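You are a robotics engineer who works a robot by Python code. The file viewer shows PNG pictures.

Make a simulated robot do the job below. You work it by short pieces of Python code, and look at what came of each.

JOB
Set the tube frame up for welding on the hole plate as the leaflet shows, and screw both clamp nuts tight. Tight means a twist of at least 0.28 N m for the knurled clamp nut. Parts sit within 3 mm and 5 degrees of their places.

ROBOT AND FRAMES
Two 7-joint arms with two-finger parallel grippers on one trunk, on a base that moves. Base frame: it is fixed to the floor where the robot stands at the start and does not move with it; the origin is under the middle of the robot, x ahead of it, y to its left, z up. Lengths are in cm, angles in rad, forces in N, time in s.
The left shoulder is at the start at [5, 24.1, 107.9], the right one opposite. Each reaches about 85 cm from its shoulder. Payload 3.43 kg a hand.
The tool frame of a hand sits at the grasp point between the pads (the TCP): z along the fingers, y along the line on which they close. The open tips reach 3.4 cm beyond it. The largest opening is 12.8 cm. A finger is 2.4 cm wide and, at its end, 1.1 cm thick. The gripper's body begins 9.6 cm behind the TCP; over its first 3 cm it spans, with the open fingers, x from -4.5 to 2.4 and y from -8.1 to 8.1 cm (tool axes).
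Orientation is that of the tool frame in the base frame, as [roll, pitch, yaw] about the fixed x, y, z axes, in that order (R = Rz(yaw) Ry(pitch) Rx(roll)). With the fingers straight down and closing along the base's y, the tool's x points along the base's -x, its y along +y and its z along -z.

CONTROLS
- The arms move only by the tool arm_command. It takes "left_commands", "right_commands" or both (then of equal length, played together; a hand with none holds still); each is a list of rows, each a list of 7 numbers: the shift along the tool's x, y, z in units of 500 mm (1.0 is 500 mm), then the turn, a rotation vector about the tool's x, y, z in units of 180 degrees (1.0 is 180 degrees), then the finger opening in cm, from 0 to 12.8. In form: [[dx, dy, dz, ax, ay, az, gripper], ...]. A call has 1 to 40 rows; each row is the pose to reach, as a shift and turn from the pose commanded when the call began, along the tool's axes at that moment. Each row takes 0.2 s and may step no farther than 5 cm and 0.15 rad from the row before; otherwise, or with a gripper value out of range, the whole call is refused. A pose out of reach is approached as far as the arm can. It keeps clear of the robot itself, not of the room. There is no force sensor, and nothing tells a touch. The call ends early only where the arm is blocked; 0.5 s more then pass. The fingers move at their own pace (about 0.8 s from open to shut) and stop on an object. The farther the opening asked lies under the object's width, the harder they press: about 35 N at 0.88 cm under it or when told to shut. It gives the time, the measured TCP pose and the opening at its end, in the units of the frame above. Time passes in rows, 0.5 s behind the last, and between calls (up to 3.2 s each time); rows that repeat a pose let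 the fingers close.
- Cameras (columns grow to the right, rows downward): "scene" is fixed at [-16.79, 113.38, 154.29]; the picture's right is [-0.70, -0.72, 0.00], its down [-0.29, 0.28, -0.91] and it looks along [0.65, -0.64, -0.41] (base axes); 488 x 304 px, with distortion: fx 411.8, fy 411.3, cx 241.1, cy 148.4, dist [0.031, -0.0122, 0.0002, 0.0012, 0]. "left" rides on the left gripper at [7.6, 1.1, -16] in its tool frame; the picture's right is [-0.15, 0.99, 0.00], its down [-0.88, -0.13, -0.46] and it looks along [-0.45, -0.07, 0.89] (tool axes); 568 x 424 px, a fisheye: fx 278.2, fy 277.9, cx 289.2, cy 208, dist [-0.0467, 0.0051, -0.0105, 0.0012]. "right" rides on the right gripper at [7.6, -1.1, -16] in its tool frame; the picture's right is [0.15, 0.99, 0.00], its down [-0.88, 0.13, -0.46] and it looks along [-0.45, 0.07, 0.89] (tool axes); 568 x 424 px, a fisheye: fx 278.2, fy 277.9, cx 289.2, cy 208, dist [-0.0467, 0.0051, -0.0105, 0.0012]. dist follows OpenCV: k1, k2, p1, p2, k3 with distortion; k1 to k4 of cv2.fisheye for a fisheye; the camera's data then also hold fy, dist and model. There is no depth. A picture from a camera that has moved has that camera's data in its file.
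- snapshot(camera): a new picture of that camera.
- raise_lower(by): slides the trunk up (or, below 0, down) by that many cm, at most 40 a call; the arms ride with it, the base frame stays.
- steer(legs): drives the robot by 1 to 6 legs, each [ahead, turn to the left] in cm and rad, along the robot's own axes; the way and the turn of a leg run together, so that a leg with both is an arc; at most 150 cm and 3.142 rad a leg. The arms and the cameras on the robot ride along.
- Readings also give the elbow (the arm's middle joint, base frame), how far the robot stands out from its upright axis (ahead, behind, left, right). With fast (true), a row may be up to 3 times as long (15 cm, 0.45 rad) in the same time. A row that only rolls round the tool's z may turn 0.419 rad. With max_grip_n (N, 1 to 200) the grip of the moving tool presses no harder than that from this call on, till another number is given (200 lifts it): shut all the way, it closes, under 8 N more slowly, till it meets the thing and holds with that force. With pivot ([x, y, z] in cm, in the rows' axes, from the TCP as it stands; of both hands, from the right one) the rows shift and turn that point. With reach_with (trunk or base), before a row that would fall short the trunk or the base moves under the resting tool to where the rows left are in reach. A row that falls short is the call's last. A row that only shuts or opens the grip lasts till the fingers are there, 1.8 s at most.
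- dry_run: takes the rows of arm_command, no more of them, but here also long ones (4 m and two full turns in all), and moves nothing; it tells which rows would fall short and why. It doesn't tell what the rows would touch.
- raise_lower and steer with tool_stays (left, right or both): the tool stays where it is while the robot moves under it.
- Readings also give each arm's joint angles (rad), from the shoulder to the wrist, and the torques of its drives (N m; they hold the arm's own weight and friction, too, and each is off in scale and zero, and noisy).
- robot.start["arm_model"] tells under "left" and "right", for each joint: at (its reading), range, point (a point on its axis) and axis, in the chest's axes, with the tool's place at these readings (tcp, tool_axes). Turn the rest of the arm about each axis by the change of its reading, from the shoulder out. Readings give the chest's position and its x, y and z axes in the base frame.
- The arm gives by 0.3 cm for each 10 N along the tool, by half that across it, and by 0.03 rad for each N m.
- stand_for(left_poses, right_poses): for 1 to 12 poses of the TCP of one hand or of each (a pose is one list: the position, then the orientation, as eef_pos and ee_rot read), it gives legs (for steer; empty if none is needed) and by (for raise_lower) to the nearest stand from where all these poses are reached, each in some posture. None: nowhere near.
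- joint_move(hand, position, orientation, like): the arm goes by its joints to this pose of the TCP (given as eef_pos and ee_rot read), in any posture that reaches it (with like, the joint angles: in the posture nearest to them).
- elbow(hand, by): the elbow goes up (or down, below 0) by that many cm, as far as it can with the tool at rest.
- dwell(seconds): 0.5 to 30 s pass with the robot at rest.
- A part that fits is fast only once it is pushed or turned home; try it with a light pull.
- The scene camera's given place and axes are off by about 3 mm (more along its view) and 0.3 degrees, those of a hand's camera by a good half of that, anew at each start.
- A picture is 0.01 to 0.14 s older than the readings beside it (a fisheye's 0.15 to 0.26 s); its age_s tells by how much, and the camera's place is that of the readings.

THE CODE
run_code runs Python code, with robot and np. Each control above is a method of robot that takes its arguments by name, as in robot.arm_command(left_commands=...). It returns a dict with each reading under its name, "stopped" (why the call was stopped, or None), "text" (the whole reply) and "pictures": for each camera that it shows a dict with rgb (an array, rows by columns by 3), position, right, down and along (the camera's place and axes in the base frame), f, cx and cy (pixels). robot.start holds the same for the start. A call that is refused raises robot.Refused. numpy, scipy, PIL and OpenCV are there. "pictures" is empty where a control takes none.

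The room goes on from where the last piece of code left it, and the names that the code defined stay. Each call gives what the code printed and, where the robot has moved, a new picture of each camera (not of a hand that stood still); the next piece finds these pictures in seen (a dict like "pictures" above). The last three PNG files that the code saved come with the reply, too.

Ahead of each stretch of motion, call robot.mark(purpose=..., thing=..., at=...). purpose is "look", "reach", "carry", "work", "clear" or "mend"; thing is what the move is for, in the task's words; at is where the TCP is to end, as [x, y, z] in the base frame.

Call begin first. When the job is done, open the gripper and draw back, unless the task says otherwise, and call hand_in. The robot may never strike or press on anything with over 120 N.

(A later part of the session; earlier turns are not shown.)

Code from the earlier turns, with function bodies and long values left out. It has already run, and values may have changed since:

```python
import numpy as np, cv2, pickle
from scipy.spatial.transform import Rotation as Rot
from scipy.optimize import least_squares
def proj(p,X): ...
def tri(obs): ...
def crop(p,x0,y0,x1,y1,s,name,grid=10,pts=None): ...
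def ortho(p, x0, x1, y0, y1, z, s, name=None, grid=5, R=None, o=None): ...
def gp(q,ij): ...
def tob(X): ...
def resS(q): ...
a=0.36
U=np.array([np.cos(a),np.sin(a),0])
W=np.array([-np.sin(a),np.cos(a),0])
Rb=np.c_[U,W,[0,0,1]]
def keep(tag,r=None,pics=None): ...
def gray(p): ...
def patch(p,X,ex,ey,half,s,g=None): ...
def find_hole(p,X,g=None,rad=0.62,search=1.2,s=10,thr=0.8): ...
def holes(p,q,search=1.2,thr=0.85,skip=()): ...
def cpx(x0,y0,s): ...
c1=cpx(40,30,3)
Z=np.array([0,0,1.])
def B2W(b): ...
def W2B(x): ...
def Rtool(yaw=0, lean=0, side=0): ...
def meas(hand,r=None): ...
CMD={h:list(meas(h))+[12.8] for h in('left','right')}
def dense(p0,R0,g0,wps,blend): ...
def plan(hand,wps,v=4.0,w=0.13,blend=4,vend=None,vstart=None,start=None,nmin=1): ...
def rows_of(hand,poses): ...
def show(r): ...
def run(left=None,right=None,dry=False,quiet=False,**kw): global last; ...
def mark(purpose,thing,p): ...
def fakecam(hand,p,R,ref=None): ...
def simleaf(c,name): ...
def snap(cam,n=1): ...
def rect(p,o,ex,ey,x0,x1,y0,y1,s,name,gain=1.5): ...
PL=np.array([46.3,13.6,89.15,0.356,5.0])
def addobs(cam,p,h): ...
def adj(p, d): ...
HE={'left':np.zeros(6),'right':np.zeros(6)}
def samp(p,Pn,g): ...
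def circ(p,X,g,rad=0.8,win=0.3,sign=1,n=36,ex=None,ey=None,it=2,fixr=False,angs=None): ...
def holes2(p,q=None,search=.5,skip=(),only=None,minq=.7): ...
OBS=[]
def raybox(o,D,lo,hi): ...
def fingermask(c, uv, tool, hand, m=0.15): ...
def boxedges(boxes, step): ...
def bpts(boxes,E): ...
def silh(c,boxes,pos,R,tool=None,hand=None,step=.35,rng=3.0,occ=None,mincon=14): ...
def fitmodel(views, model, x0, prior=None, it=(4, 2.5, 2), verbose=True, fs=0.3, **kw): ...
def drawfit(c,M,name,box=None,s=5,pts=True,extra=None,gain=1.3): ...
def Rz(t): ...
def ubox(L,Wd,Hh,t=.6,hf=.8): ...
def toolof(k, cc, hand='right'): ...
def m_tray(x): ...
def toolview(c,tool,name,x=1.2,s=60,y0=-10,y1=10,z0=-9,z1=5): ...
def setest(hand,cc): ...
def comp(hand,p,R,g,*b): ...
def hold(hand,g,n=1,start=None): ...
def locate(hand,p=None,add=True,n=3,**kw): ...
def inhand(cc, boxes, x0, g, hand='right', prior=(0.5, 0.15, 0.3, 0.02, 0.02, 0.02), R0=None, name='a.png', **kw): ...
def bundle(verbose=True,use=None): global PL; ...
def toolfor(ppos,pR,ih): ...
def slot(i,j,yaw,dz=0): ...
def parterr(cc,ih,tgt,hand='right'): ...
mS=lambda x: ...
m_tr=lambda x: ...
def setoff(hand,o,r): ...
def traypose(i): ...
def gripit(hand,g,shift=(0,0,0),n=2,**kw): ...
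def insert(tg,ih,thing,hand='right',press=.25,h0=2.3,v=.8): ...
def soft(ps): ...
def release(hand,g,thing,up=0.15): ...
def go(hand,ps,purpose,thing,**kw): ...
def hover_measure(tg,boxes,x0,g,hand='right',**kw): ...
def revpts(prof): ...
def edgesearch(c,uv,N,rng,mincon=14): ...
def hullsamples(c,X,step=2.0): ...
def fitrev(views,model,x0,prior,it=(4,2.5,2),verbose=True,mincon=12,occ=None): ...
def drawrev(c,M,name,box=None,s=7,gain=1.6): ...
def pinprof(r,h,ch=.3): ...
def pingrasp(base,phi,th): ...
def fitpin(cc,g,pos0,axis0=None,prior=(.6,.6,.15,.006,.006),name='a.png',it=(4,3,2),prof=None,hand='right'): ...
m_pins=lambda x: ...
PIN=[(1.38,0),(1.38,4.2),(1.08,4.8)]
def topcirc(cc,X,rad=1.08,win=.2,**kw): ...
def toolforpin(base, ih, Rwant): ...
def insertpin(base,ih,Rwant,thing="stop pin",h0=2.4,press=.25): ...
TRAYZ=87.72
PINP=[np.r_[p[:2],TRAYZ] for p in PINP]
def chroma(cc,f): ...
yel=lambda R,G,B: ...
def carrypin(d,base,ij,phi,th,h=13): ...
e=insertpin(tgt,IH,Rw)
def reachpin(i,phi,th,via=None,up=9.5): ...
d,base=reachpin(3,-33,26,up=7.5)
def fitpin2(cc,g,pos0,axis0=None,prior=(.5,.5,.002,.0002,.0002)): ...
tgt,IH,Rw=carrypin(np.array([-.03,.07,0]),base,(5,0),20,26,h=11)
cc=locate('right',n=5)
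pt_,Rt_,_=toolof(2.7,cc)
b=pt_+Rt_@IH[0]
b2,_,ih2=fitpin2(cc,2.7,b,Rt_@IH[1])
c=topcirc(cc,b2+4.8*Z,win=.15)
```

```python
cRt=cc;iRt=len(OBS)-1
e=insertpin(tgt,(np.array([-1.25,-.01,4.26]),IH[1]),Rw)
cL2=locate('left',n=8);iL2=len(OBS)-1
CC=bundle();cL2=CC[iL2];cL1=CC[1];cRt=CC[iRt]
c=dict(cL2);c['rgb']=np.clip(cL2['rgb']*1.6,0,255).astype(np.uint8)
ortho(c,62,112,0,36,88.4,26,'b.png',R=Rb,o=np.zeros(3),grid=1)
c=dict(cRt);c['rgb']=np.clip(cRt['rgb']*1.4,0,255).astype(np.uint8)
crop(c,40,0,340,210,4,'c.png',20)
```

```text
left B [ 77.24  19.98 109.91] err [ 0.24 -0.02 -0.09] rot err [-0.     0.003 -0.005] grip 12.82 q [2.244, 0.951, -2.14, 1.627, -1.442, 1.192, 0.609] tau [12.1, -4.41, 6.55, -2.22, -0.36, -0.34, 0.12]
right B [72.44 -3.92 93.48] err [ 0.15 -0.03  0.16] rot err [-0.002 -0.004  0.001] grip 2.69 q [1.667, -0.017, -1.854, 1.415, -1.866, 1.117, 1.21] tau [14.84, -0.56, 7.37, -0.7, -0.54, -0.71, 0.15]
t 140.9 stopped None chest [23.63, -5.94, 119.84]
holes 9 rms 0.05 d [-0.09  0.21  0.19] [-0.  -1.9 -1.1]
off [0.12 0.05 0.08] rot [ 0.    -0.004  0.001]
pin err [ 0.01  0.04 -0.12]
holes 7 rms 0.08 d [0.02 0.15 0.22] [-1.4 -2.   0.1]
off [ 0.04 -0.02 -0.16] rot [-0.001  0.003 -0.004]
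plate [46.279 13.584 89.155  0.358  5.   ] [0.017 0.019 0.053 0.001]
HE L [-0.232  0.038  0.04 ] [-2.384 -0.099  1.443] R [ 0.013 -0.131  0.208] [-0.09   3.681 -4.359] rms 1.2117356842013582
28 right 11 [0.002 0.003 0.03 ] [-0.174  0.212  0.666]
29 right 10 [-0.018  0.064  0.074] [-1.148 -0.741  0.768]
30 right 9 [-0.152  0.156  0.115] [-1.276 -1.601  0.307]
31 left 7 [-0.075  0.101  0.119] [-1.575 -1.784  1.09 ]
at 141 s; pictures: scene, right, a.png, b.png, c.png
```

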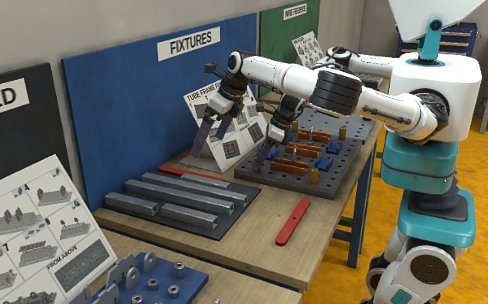

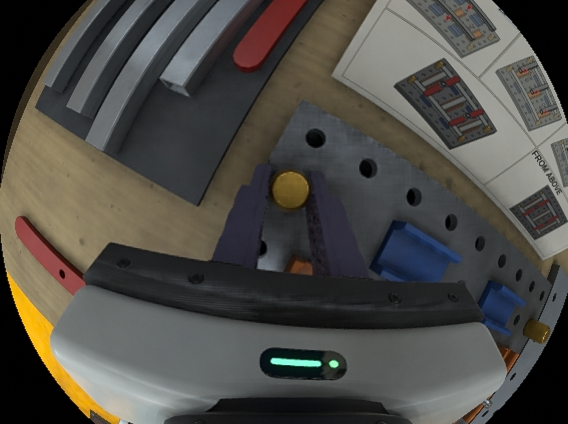

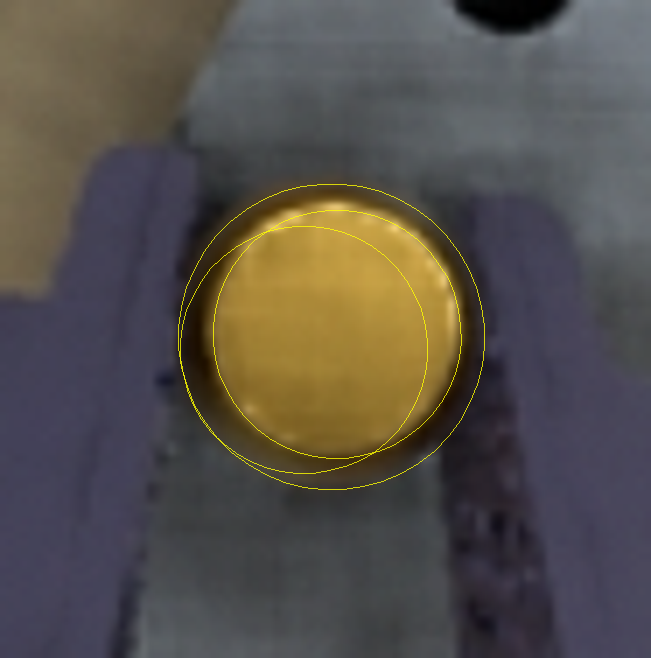

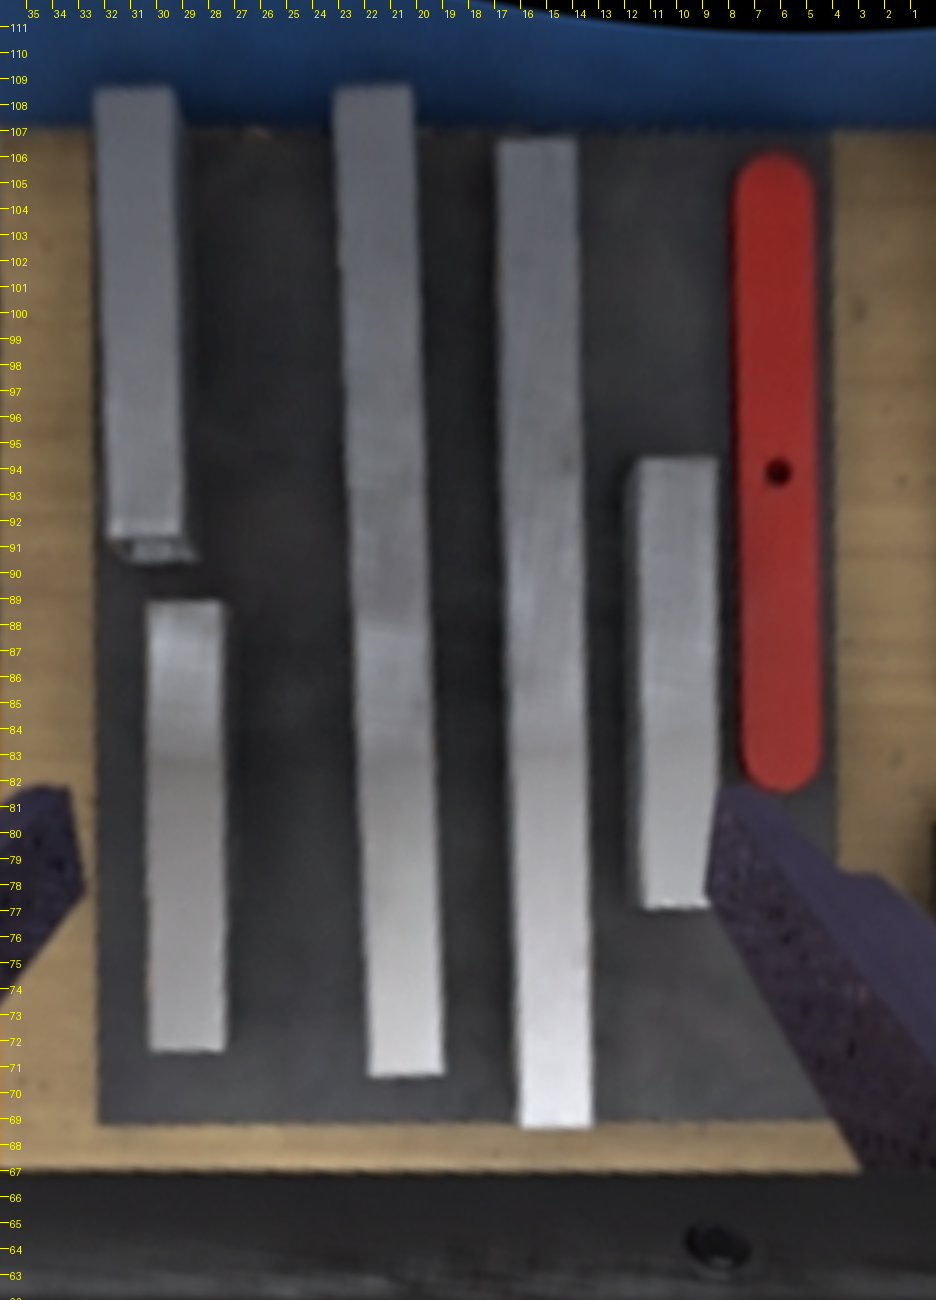

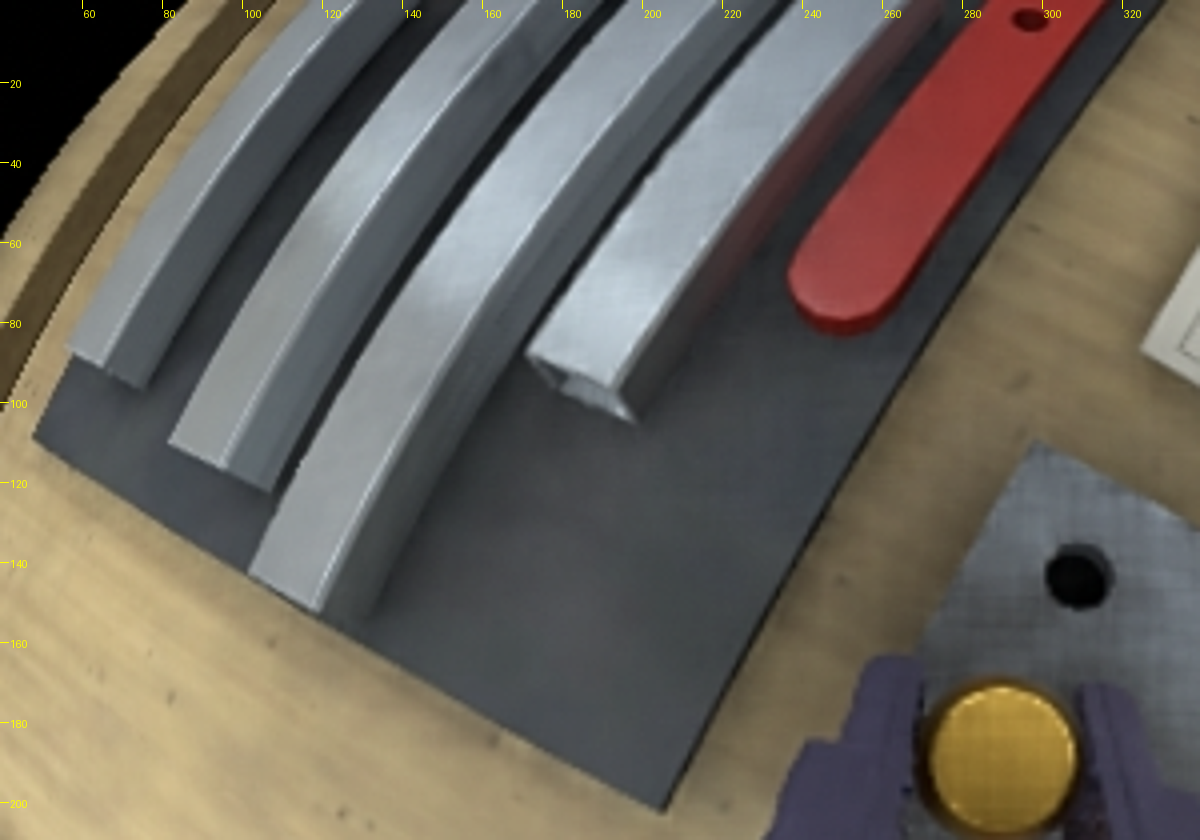

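```python
def top(L,Wd,h=.01): return [([-L/2,-Wd/2,-h],[L/2,Wd/2,0])]
def m_tubes(x): return [(top(x[2] if i<2 else x[3],x[1]),B2W([x[4+3*i],x[5+3*i],x[0]]),Rz(a+x[6+3*i])) for i in range(5)]
x0=[89.3,2.85,37,16.9, 87.5,15.2,.018, 89.5,21.1,.035, 85.7,10.3,.01, 80.4,28.7,0, 99.5,30.4,.025]
vs=[(cL2,toolof(12.8,cL2,'left'),'left'),(cL1,toolof(12.8,cL1,'left'),'left'),(cRt,toolof(2.7,cRt),'right')]
xb=fitmodel(vs,m_tubes,x0,prior=[1,.3,1,1]+[1,1,.05]*5,step=.6,it=(3,2,1.5),mincon=10);print(xb,fitmodel.sd)
drawfit(cL2,m_tubes(xb),'a.png');drawfit(cRt,m_tubes(xb),'b.png',box=(40,0,340,210));drawfit(cL1,m_tubes(xb),'c.png',box=(290,120,430,270),s=7)
c4=cpx(40,0,4)
print('mat corner',[ (W2B(X),e) for X,e in [tri([(cRt,c4(665,808)),(cL1,c1(768,327))]),tri([(cRt,c4(34,436)),(cL1,c1(1114,292)),(cL2,(229.5,262))])]])
print('bar2 hole',[(W2B(X),e) for X,e in [tri([(cRt,c4(1030,19)),(cL1,c1(838,604)),(cL2,(374.3,78))])]])
```

```text
n 1917 med 0.184 in 0.89
[89.131  2.872 37.333 16.946 87.477 15.077  0.019 89.429 20.971  0.034 85.605 10.083  0.006 80.175 28.674  0.008 99.615 30.416  0.027] [0.007 0.005 0.023 0.019 0.013 0.004 0.    0.013 0.004 0.    0.016 0.005 0.001 0.012 0.007 0.001 0.025 0.007 0.002]
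mat corner [(array([68.552,  3.002, 85.369]), [array([-0., -0.]), array([-0., -0.])]), (array([68.389, 32.586, 86.277]), [array([0.3, 0.1]), array([-0.4,  0.4]), array([-0.8,  0.8])])]
bar2 hole [(array([94.077,  5.783, 87.613]), [array([-0.1, -0. ]), array([-0.1, -0. ]), array([-0. , -0.1])])]
at 141 s; pictures: a.png, b.png, c.png
```

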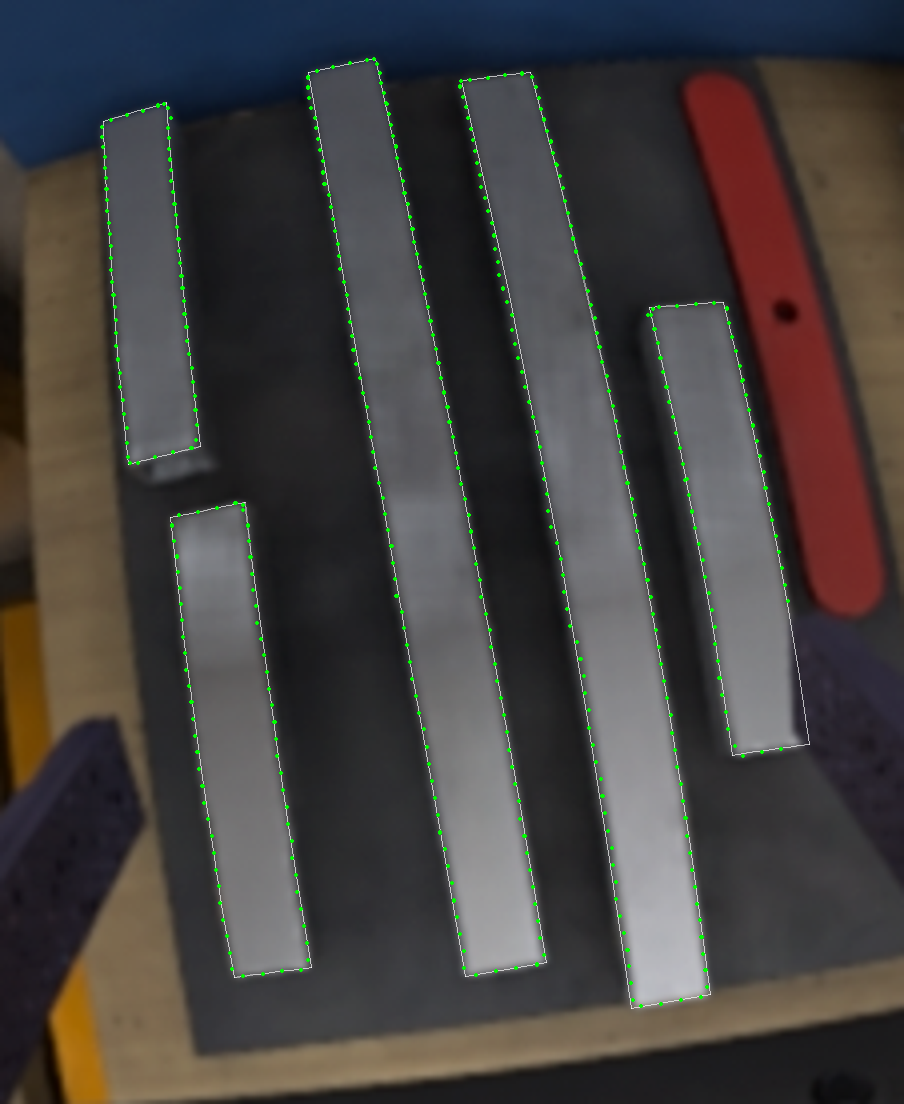

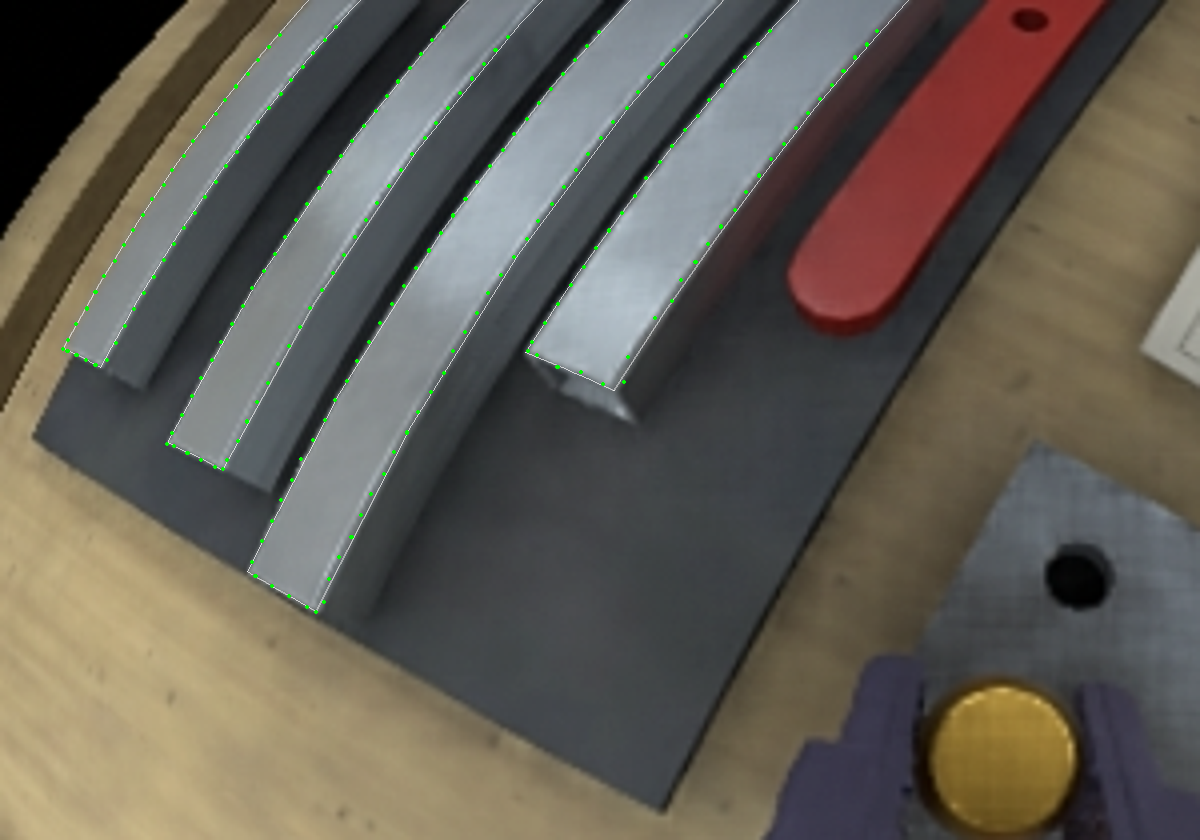

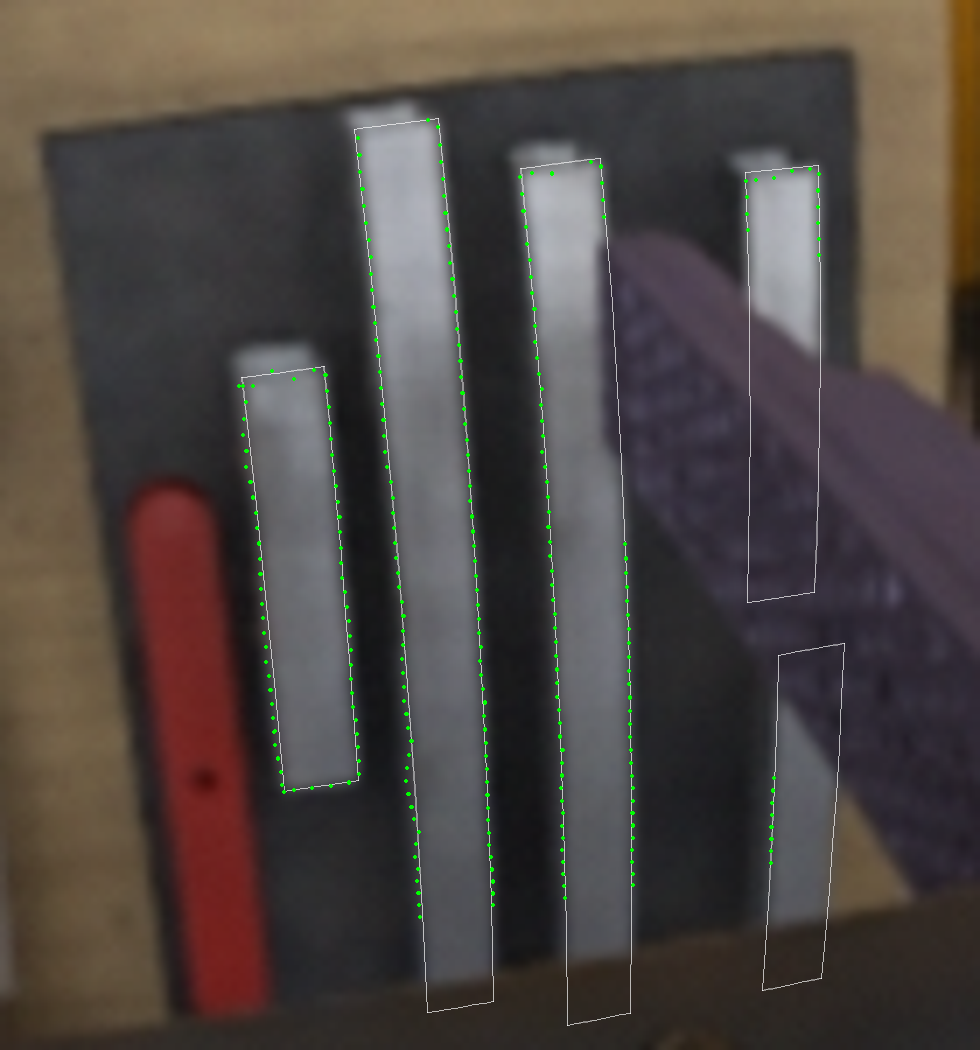

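```python
TZ=89.25;MATZ=86.25
def tubegrasp(i,th,shift=0,clear=.45):
    yaw=xb[6+3*i];d=Rz(a+yaw)[:,0];R=Rtool(180+np.degrees(yaw),-th);t=np.radians(th)
    zt=MATZ+clear+3.4*np.cos(t)+1.2*np.sin(t);back=(zt-88.15)*np.tan(t)
    c=B2W([xb[4+3*i],xb[5+3*i],zt]);return c+(shift-back)*d,R
release('right',4.2,"stop pin")
p0,R0_,_=CMD['right']
psR=soft(plan('right',[(p0+10.5*Z,R0_,4.2,4),(B2W([63,-40,107]),Rtool(-170,-18),6,15),(B2W([59,-66,108]),Rtool(-180,-13),7)]))
pg,Rg=tubegrasp(1,38);print(W2B(pg))
psL=soft(plan('left',[comp('left',pg+7*Z,Rg,4.4,3.5),comp('left',pg,Rg,4.4)],vend=.7,v=2.2))
psL=hold('left',12.8,3)+psL if len(psL)+3<=len(psR) else psL
print(len(psL),len(psR))
r=run(left=psL,right=psR,dry=True);assert 'every row' in r['text']
mark("reach","long tube",pg);run(left=psL,right=psR)
```

```text
released 4.19
[87.892 20.92  90.118]
17 23
23 rows: every row is in reach
left B [87.9  20.91 90.36] err [ 0.05 -0.02  0.08] rot err [-0.005 -0.002 -0.002] grip 4.42 q [1.693, 0.78, -2.15, 1.325, -1.915, 0.588, 0.895] tau [14.94, -0.75, 6.02, -1.68, -0.42, -0.35, 0.1]
right B [ 59.05 -65.86 108.09] err [0.05 0.14 0.09] rot err [-0.003 -0.002  0.005] grip 6.97 q [1.984, 1.604, -1.607, 1.777, -1.548, 1.714, 0.168] tau [5.71, -4.53, 6.82, 0.21, -0.14, -0.3, 0.1]
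t 146.5 stopped None chest [23.67, -5.83, 119.75]
at 147 s; pictures: scene, right, left
```

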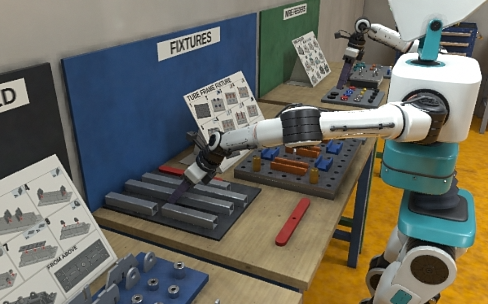

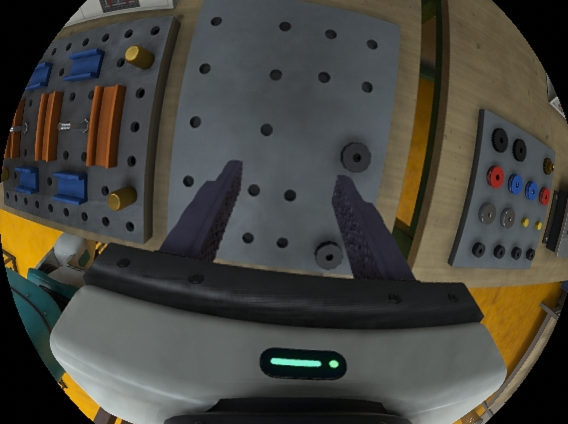

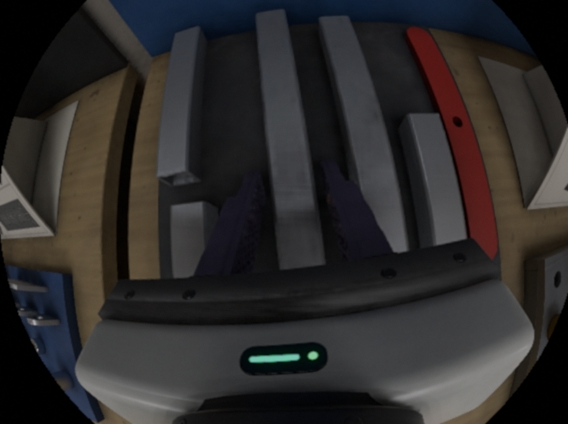

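```python
cL3=adj(snap('left',8),HE['left']);cRp=locate('right',n=6)
vs3=vs+[(cL3,toolof(4.4,cL3,'left'),'left')]
xb2=fitmodel(vs3,m_tubes,xb,prior=[1,.3,1,1]+[1,1,.05]*5,step=.6,it=(3,2,1.5),mincon=8);print(xb2)
drawfit(cL3,m_tubes(xb2),'a.png',box=(140,0,500,290),gain=2.2)
xb3=fitmodel(vs3[3:],m_tubes,xb,prior=[1,.3,.01,.01]+[1,1,.05]*5,step=.6,it=(3,2,1.5),mincon=8);print(xb3)
setest('left',cL3);print(W2B(toolof(4.4,cL3,'left')[0]))
```

```text
holes 18 rms 0.06 d [-0.15 -0.15 -0.02] [ 1.4 -1.7 -0.3]
off [0.34 0.3  0.24] rot [-0.001 -0.008  0.006]
n 2285 med 0.216 in 0.82
[89.155  2.852 37.309 16.948 87.471 15.056  0.018 89.418 20.965  0.034 85.597 10.073  0.004 80.175 28.657  0.006 99.628 30.396  0.029]
n 530 med 0.13 in 0.89
[89.302  2.974 37.333 16.946 87.588 14.985  0.021 89.569 20.861  0.036 85.715 10.007  0.005 80.269 28.53   0.002 99.691 30.254  0.03 ]
off [ 0.16 -0.07 -0.04] rot [-0.004 -0.002 -0.002]
[88.013 20.866 90.243]
at 147 s; pictures: a.png
```

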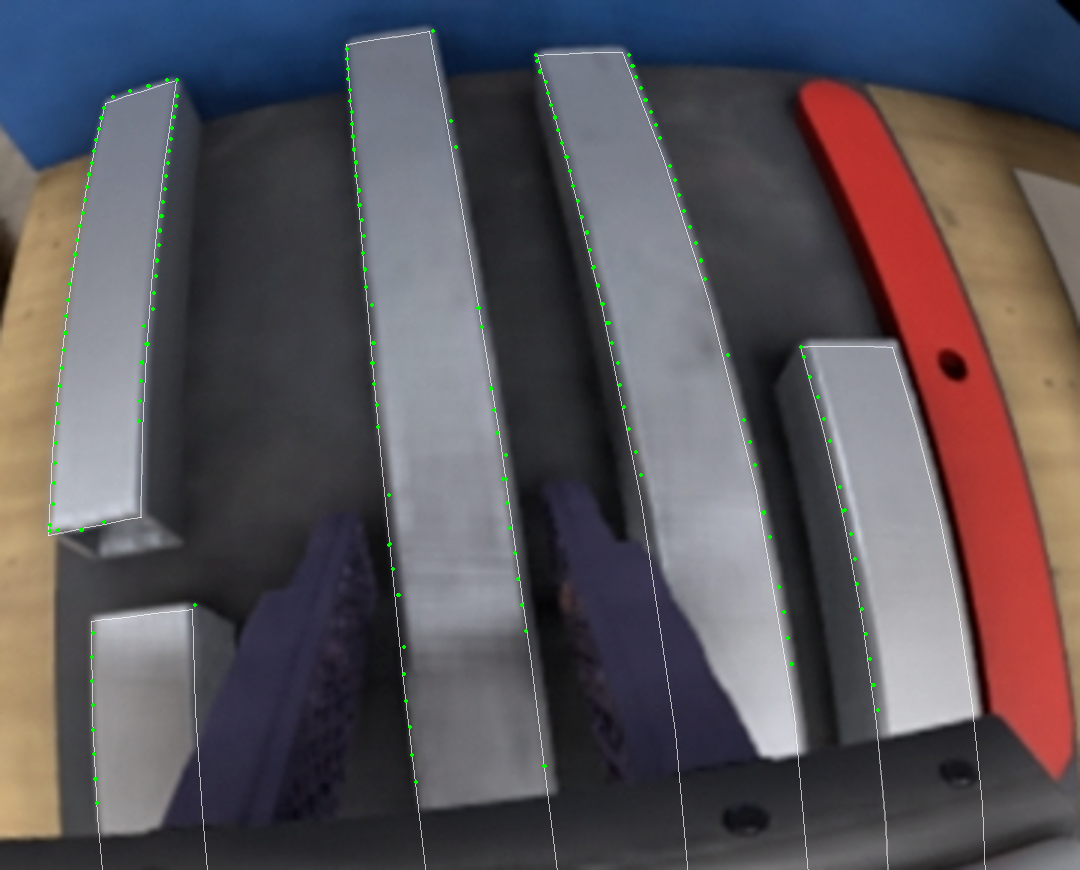

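```python
TZ=89.3;LL=37.1;LS=16.85
def tbox(L): return [([-L/2,-1.5,0],[L/2,1.5,3])]
def clearance(ps,ih,L,hw=1.5,hh=3,obst=None):
    t=np.linspace(-L/2,L/2,25);Pn=np.array([[x,y,z] for x in t for y in(-hw,hw) for z in(0,hh)]);m=[];s=[];pan=[]
    for p,R,g in ps:
        X=tob((Pn@ih[1].T+ih[0])@R.T+p)
        m.append(np.maximum.reduce([X[:,1]+1.5,-45.5-X[:,1],(83.5+(X[:,2]-86.5)*.53-X[:,0])*.88,X[:,2]-114]).min())
        s.append(min(np.maximum(np.hypot(X[:,0]-63.05,X[:,1]-w_)-.6,X[:,2]-97).min() for w_ in(-13.6,-33.6)));pan.append(108.6-X[:,0].max())
    print('leaflet',np.round(min(m),1),'studs',np.round(min(s),1),'panel',np.round(min(pan),1));return min(m),min(s)
def tubefit(cc,g,L,pos0,R0,prior=(.5,.3,.1,.003,.01,.01),name='a.png',hand='left',it=(3,2,1.5),wd=2.97,box=None):
    # top face of a tube; pos0 is the middle of its underside
    m=lambda x:[(top(L,wd),pos0+R0@(x[:3]+[0,0,3]),R0@Rot.from_rotvec(x[3:]).as_matrix())]
    tl=toolof(g,cc,hand);x=fitmodel([(cc,tl,hand)],m,np.zeros(6),prior=prior,step=.3,it=it,mincon=8)
    _,p,R=m(x)[0];p=p-3*R[:,2];print('tube shift',x[:3].round(2),'rot',x[3:].round(4),'sd',fitmodel.sd.round(3))
    if name: drawfit(cc,m(x),name,gain=1.8,box=box)
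    return p,R,(tl[1].T@(p-tl[0]),tl[1].T@R)
mark("reach","long tube",CMD['left'][0])
w=gripit('left',1.5);assert 2.7<w<3.2
cg=adj(snap('left',6),HE['left']);pt_,Rt_,_=toolof(w,cg,'left')
p0_=B2W([89.57+(37.33-LL)/2*0,20.86,TZ-3]);R0_=Rz(a+.036)
pp,pR,IH=tubefit(cg,w,LL,p0_,R0_,prior=(.5,.3,.05,.001,.001,.01),name='b.png');print(IH[0],W2B(pp))
SEAT=1.05
tg=slot(5,4,-90,SEAT);pt,Rt=toolfor(tg[0]+4.7*Z,tg[1],IH);print(W2B(pt))
p0,R0_,_=CMD['left']
ps=soft(plan('left',[(p0+3*Z-.3*U,R0_,1.5,0),(p0+12*Z-5*U,R0_,1.5,5),(B2W([72,8,104]),Rtool(135,-38),1.5,8),comp('left',pt+5*Z+4*W,Rt,1.5,5),comp('left',pt,Rt,1.5)],vend=.7,vstart=.6,v=3.2,w=.11))
print(clearance(ps,IH,LL));r=run(left=ps,dry=True)
```

```text
grip 2.98
n 251 med 0.132 in 0.92
tube shift [0.03 0.04 0.05] rot [ 0.    -0.001 -0.001] sd [0.046 0.005 0.032 0.001 0.001 0.   ]
[-1.169 -0.02   4.037] [89.599 20.903 86.352]
[ 73.052 -22.054  98.799]
leaflet 0.1 studs 7.5 panel 0.7
(np.float64(0.14255140349592466), np.float64(7.5183515667583745))
26 rows: every row is in reach
at 148 s; pictures: scene, left, b.png
```

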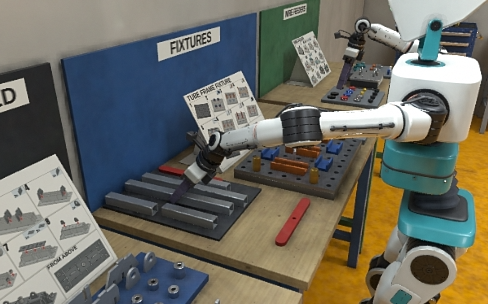

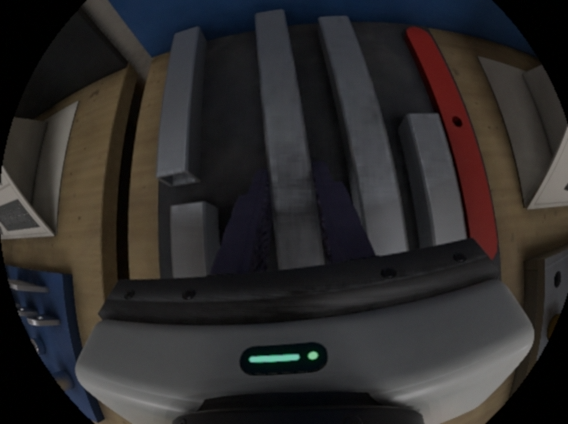

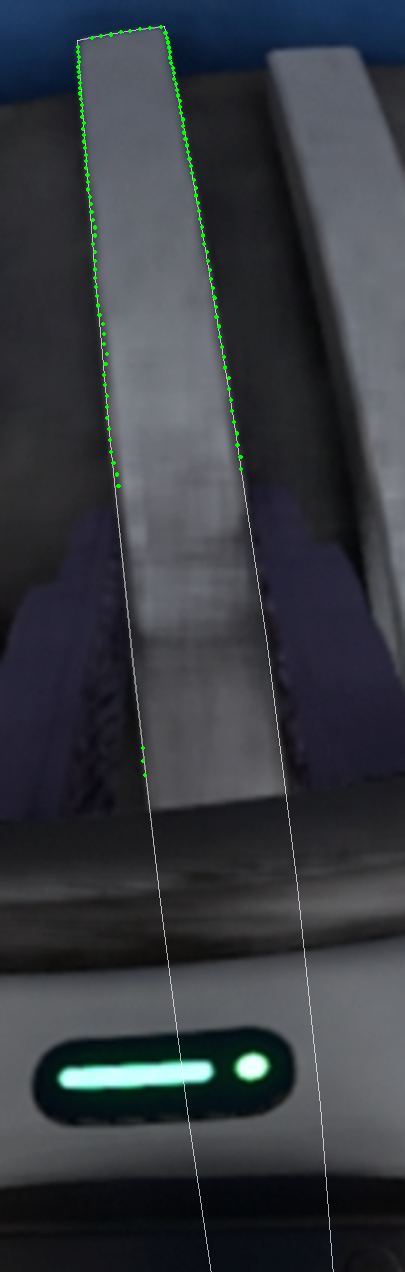

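```python
ps=soft(plan('left',[(p0+3*Z-.3*U,R0_,1.5,0),(p0+12*Z-9*U,R0_,1.5,6),(B2W([68,11,104]),Rtool(140,-38),1.5,9),comp('left',pt+5*Z+5*W-U,Rt,1.5,5),comp('left',pt,Rt,1.5)],vend=.7,vstart=.6,v=3.2,w=.11))
m_,s_=clearance(ps,IH,LL);assert m_>2.5 and s_>2
go('left',ps,"carry","long tube")
cc=locate('left',n=8);pt_,Rt_,_=toolof(3,cc,'left')
pp,pR,IH2=tubefit(cc,3,LL,pt_+Rt_@IH[0],Rt_@IH[1],prior=(.5,.3,.05,.001,.02,.01),box=(150,0,450,290));parterr(cc,IH2,tg,'left')
cRp=locate('right',n=6,add=False)
drawfit(cRp,[(tbox(LL),pp,pR)],'b.png',box=(0,10,180,230),s=6)
```

```text
leaflet 2.8 studs 6.2 panel 0.7
27 rows: every row is in reach
left B [ 72.95 -22.06  99.08] err [ 0.06 -0.08  0.25] rot err [-0.001  0.003  0.002] grip 2.98 q [1.651, 0.265, -1.777, 1.29, -0.997, 0.883, -0.754] tau [20.05, 0.01, 10.69, -0.93, 1.02, -1.47, 0.09]
right B [ 59.08 -65.92 108.15] err [0.08 0.08 0.15] rot err [-0.005 -0.002  0.005] grip 6.97 q [1.981, 1.607, -1.609, 1.78, -1.552, 1.71, 0.168] tau [6.16, -4.63, 6.79, 0.15, -0.06, -0.24, 0.08]
t 154.0 stopped None chest [23.71, -5.91, 119.9]
holes 10 rms 0.05 d [0.09 0.37 0.24] [-0.6  0.   1.5]
off [ 0.06  0.08 -0.11] rot [-0.001  0.003  0.   ]
n 269 med 0.251 in 0.8
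tube shift [ 1.32  0.06 -1.1 ] rot [ 0.    -0.006 -0.003] sd [0.115 0.01  0.084 0.001 0.008 0.001]
part err [-0.06 -1.17  3.52] rot [-0.003  0.005 -0.   ]
holes 15 rms 0.08 d [ 0.04  0.05 -0.06] [ 1.  -0.7 -0.9]
off [0.42 0.02 0.13] rot [-0.003 -0.005  0.005]
at 154 s; pictures: scene, left, a.png, b.png
```

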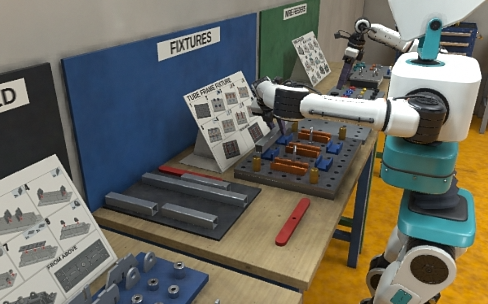

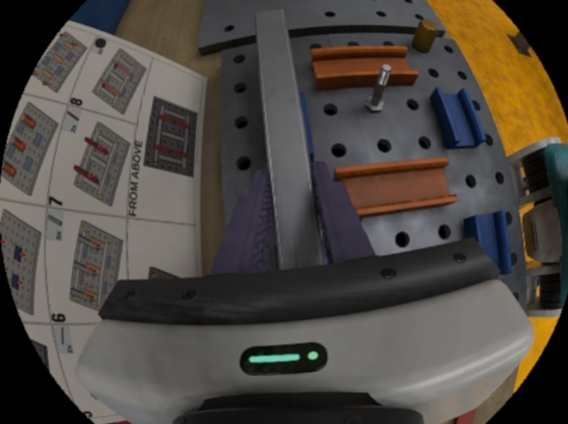

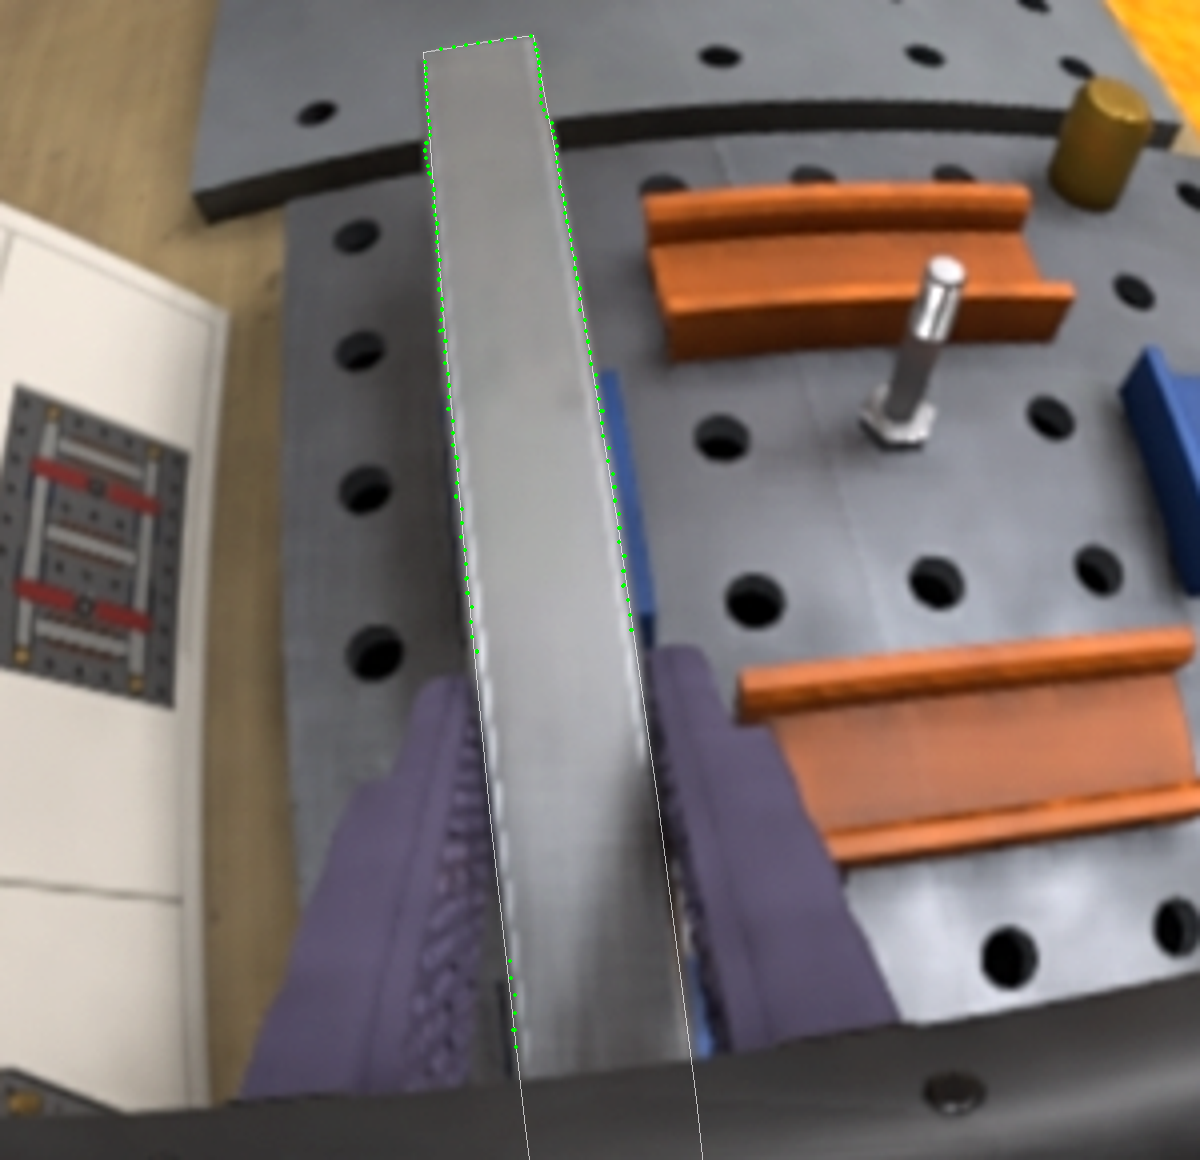

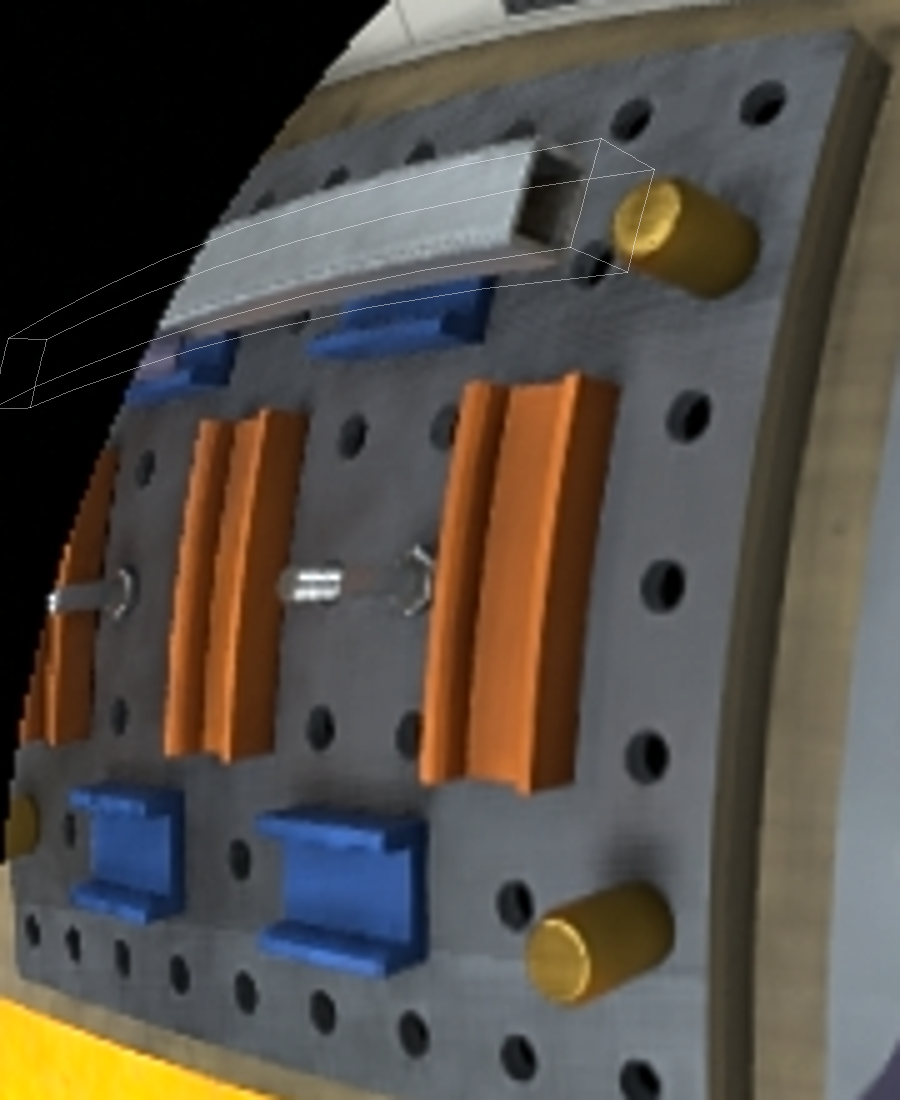

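```python
def robust(f,nprior,fs=.3):
    def g(x):
        r=f(x);k=len(r)-nprior;r=r.copy();r[:k]=np.sign(r[:k])*fs*np.sqrt(np.log1p((r[:k]/fs)**2));return r
    return g
def fitmodel(views,model,x0,prior=None,it=(4,2.5,2),verbose=True,fs=.3,**kw):
    x=np.array(x0,float)
    for rng in it:
        M=model(x);C=[(c,k,silh(c,*M[k],tool=tl,hand=hd,rng=rng,**kw)) for c,tl,hd in views for k in range(len(M))]
        C=[z for z in C if len(z[2][0])]
        def f(x):
            M=model(x);o=[]
            for c,k,(E,q,N) in C:
                b,p,R=M[k];o.append(((proj(c,bpts(b,E)@R.T+p)-q)*N).sum(1))
            o.append(fitmodel.pw*(x-np.array(x0))/np.array(prior))
            return np.concatenate(o)
        s=least_squares(robust(f,len(x),fs),x);x=s.x
    fitmodel.C=C;fitmodel.sd=.3*np.sqrt(np.diag(np.linalg.pinv(s.jac.T@s.jac)));r=f(x)[:-len(x)]
    if verbose: print('n',len(r),'med',np.median(np.abs(r)).round(3),'in',np.mean(np.abs(r)<.6).round(2))
    return x
fitmodel.pw=.8
iLh=len(OBS)-1;print(OBS[iLh][0],list(OBS[iLh][2]))
pRp=snap('right',6);addobs('right',pRp,holes2(adj(pRp,HE['right'])))
CC=bundle();cc=CC[iLh];cRp=CC[len(OBS)-1];setest('left',cc)
def tubefit2(views,L,pos0,R0,prior=(.5,.3,.3,.002,.01,.01),it=(3,2,1.5),wd=2.9):
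    m=lambda x:[(top(L,wd),pos0+R0@(x[:3]+[0,0,3]),R0@Rot.from_rotvec(x[3:]).as_matrix())]
    x=fitmodel(views,m,np.zeros(6),prior=prior,step=.25,it=it,mincon=8)
    _,p,R=m(x)[0];p=p-3*R[:,2];print('tube shift',x[:3].round(2),'rot',x[3:].round(4),'sd',fitmodel.sd.round(3));return p,R
tl=toolof(3,cc,'left');pt_,Rt_,_=tl
pp,pR=tubefit2([(cc,tl,'left'),(cRp,toolof(7,cRp),'right')],LL,pt_+Rt_@IH[0],Rt_@IH[1])
print('center err',W2B(pp-tg[0]),'rot',Rb.T@Rot.from_matrix(pR@tg[1].T).as_rotvec(),'end',W2B(pp+pR[:,0]*LL/2-gp(PL,[(5,8)])[0]))
drawfit(cc,[(tbox(LL),pp,pR)],'a.png',box=(220,0,350,130),s=8);drawfit(cRp,[(tbox(LL),pp,pR)],'b.png',box=(20,10,180,110),s=8)
```

```text
left [(0, 4), (0, 5), (1, 4), (2, 3), (2, 5), (3, 3), (3, 5), (4, 5), (6, 5), (6, 6)]
plate [46.28  13.584 89.158  0.358  5.   ] [0.017 0.018 0.053 0.001]
HE L [-0.228  0.047  0.054] [-2.442 -0.105  1.689] R [ 0.014 -0.131  0.209] [-0.075  3.656 -4.319] rms 1.3410554027450845
31 left 7 [-0.074  0.091  0.113] [-1.412 -1.73   0.97 ]
32 right 18 [-0.099 -0.083 -0.097] [ 1.63  -1.759  0.791]
33 left 10 [0.013 0.287 0.065] [-3.401  0.079  1.671]
34 right 15 [-0.013  0.011 -0.024] [-0.178 -0.316 -0.394]
off [0.12 0.07 0.06] rot [0.002 0.002 0.001]
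n 559 med 0.209 in 0.87
tube shift [-0.31 -0.01 -0.46] rot [ 0.    -0.005  0.001] sd [0.024 0.005 0.027 0.001 0.002 0.001]
center err [-0.06   0.461  4.334] rot [0.001 0.005 0.004] end [0.012 1.913 5.365]
at 154 s; pictures: a.png, b.png
```

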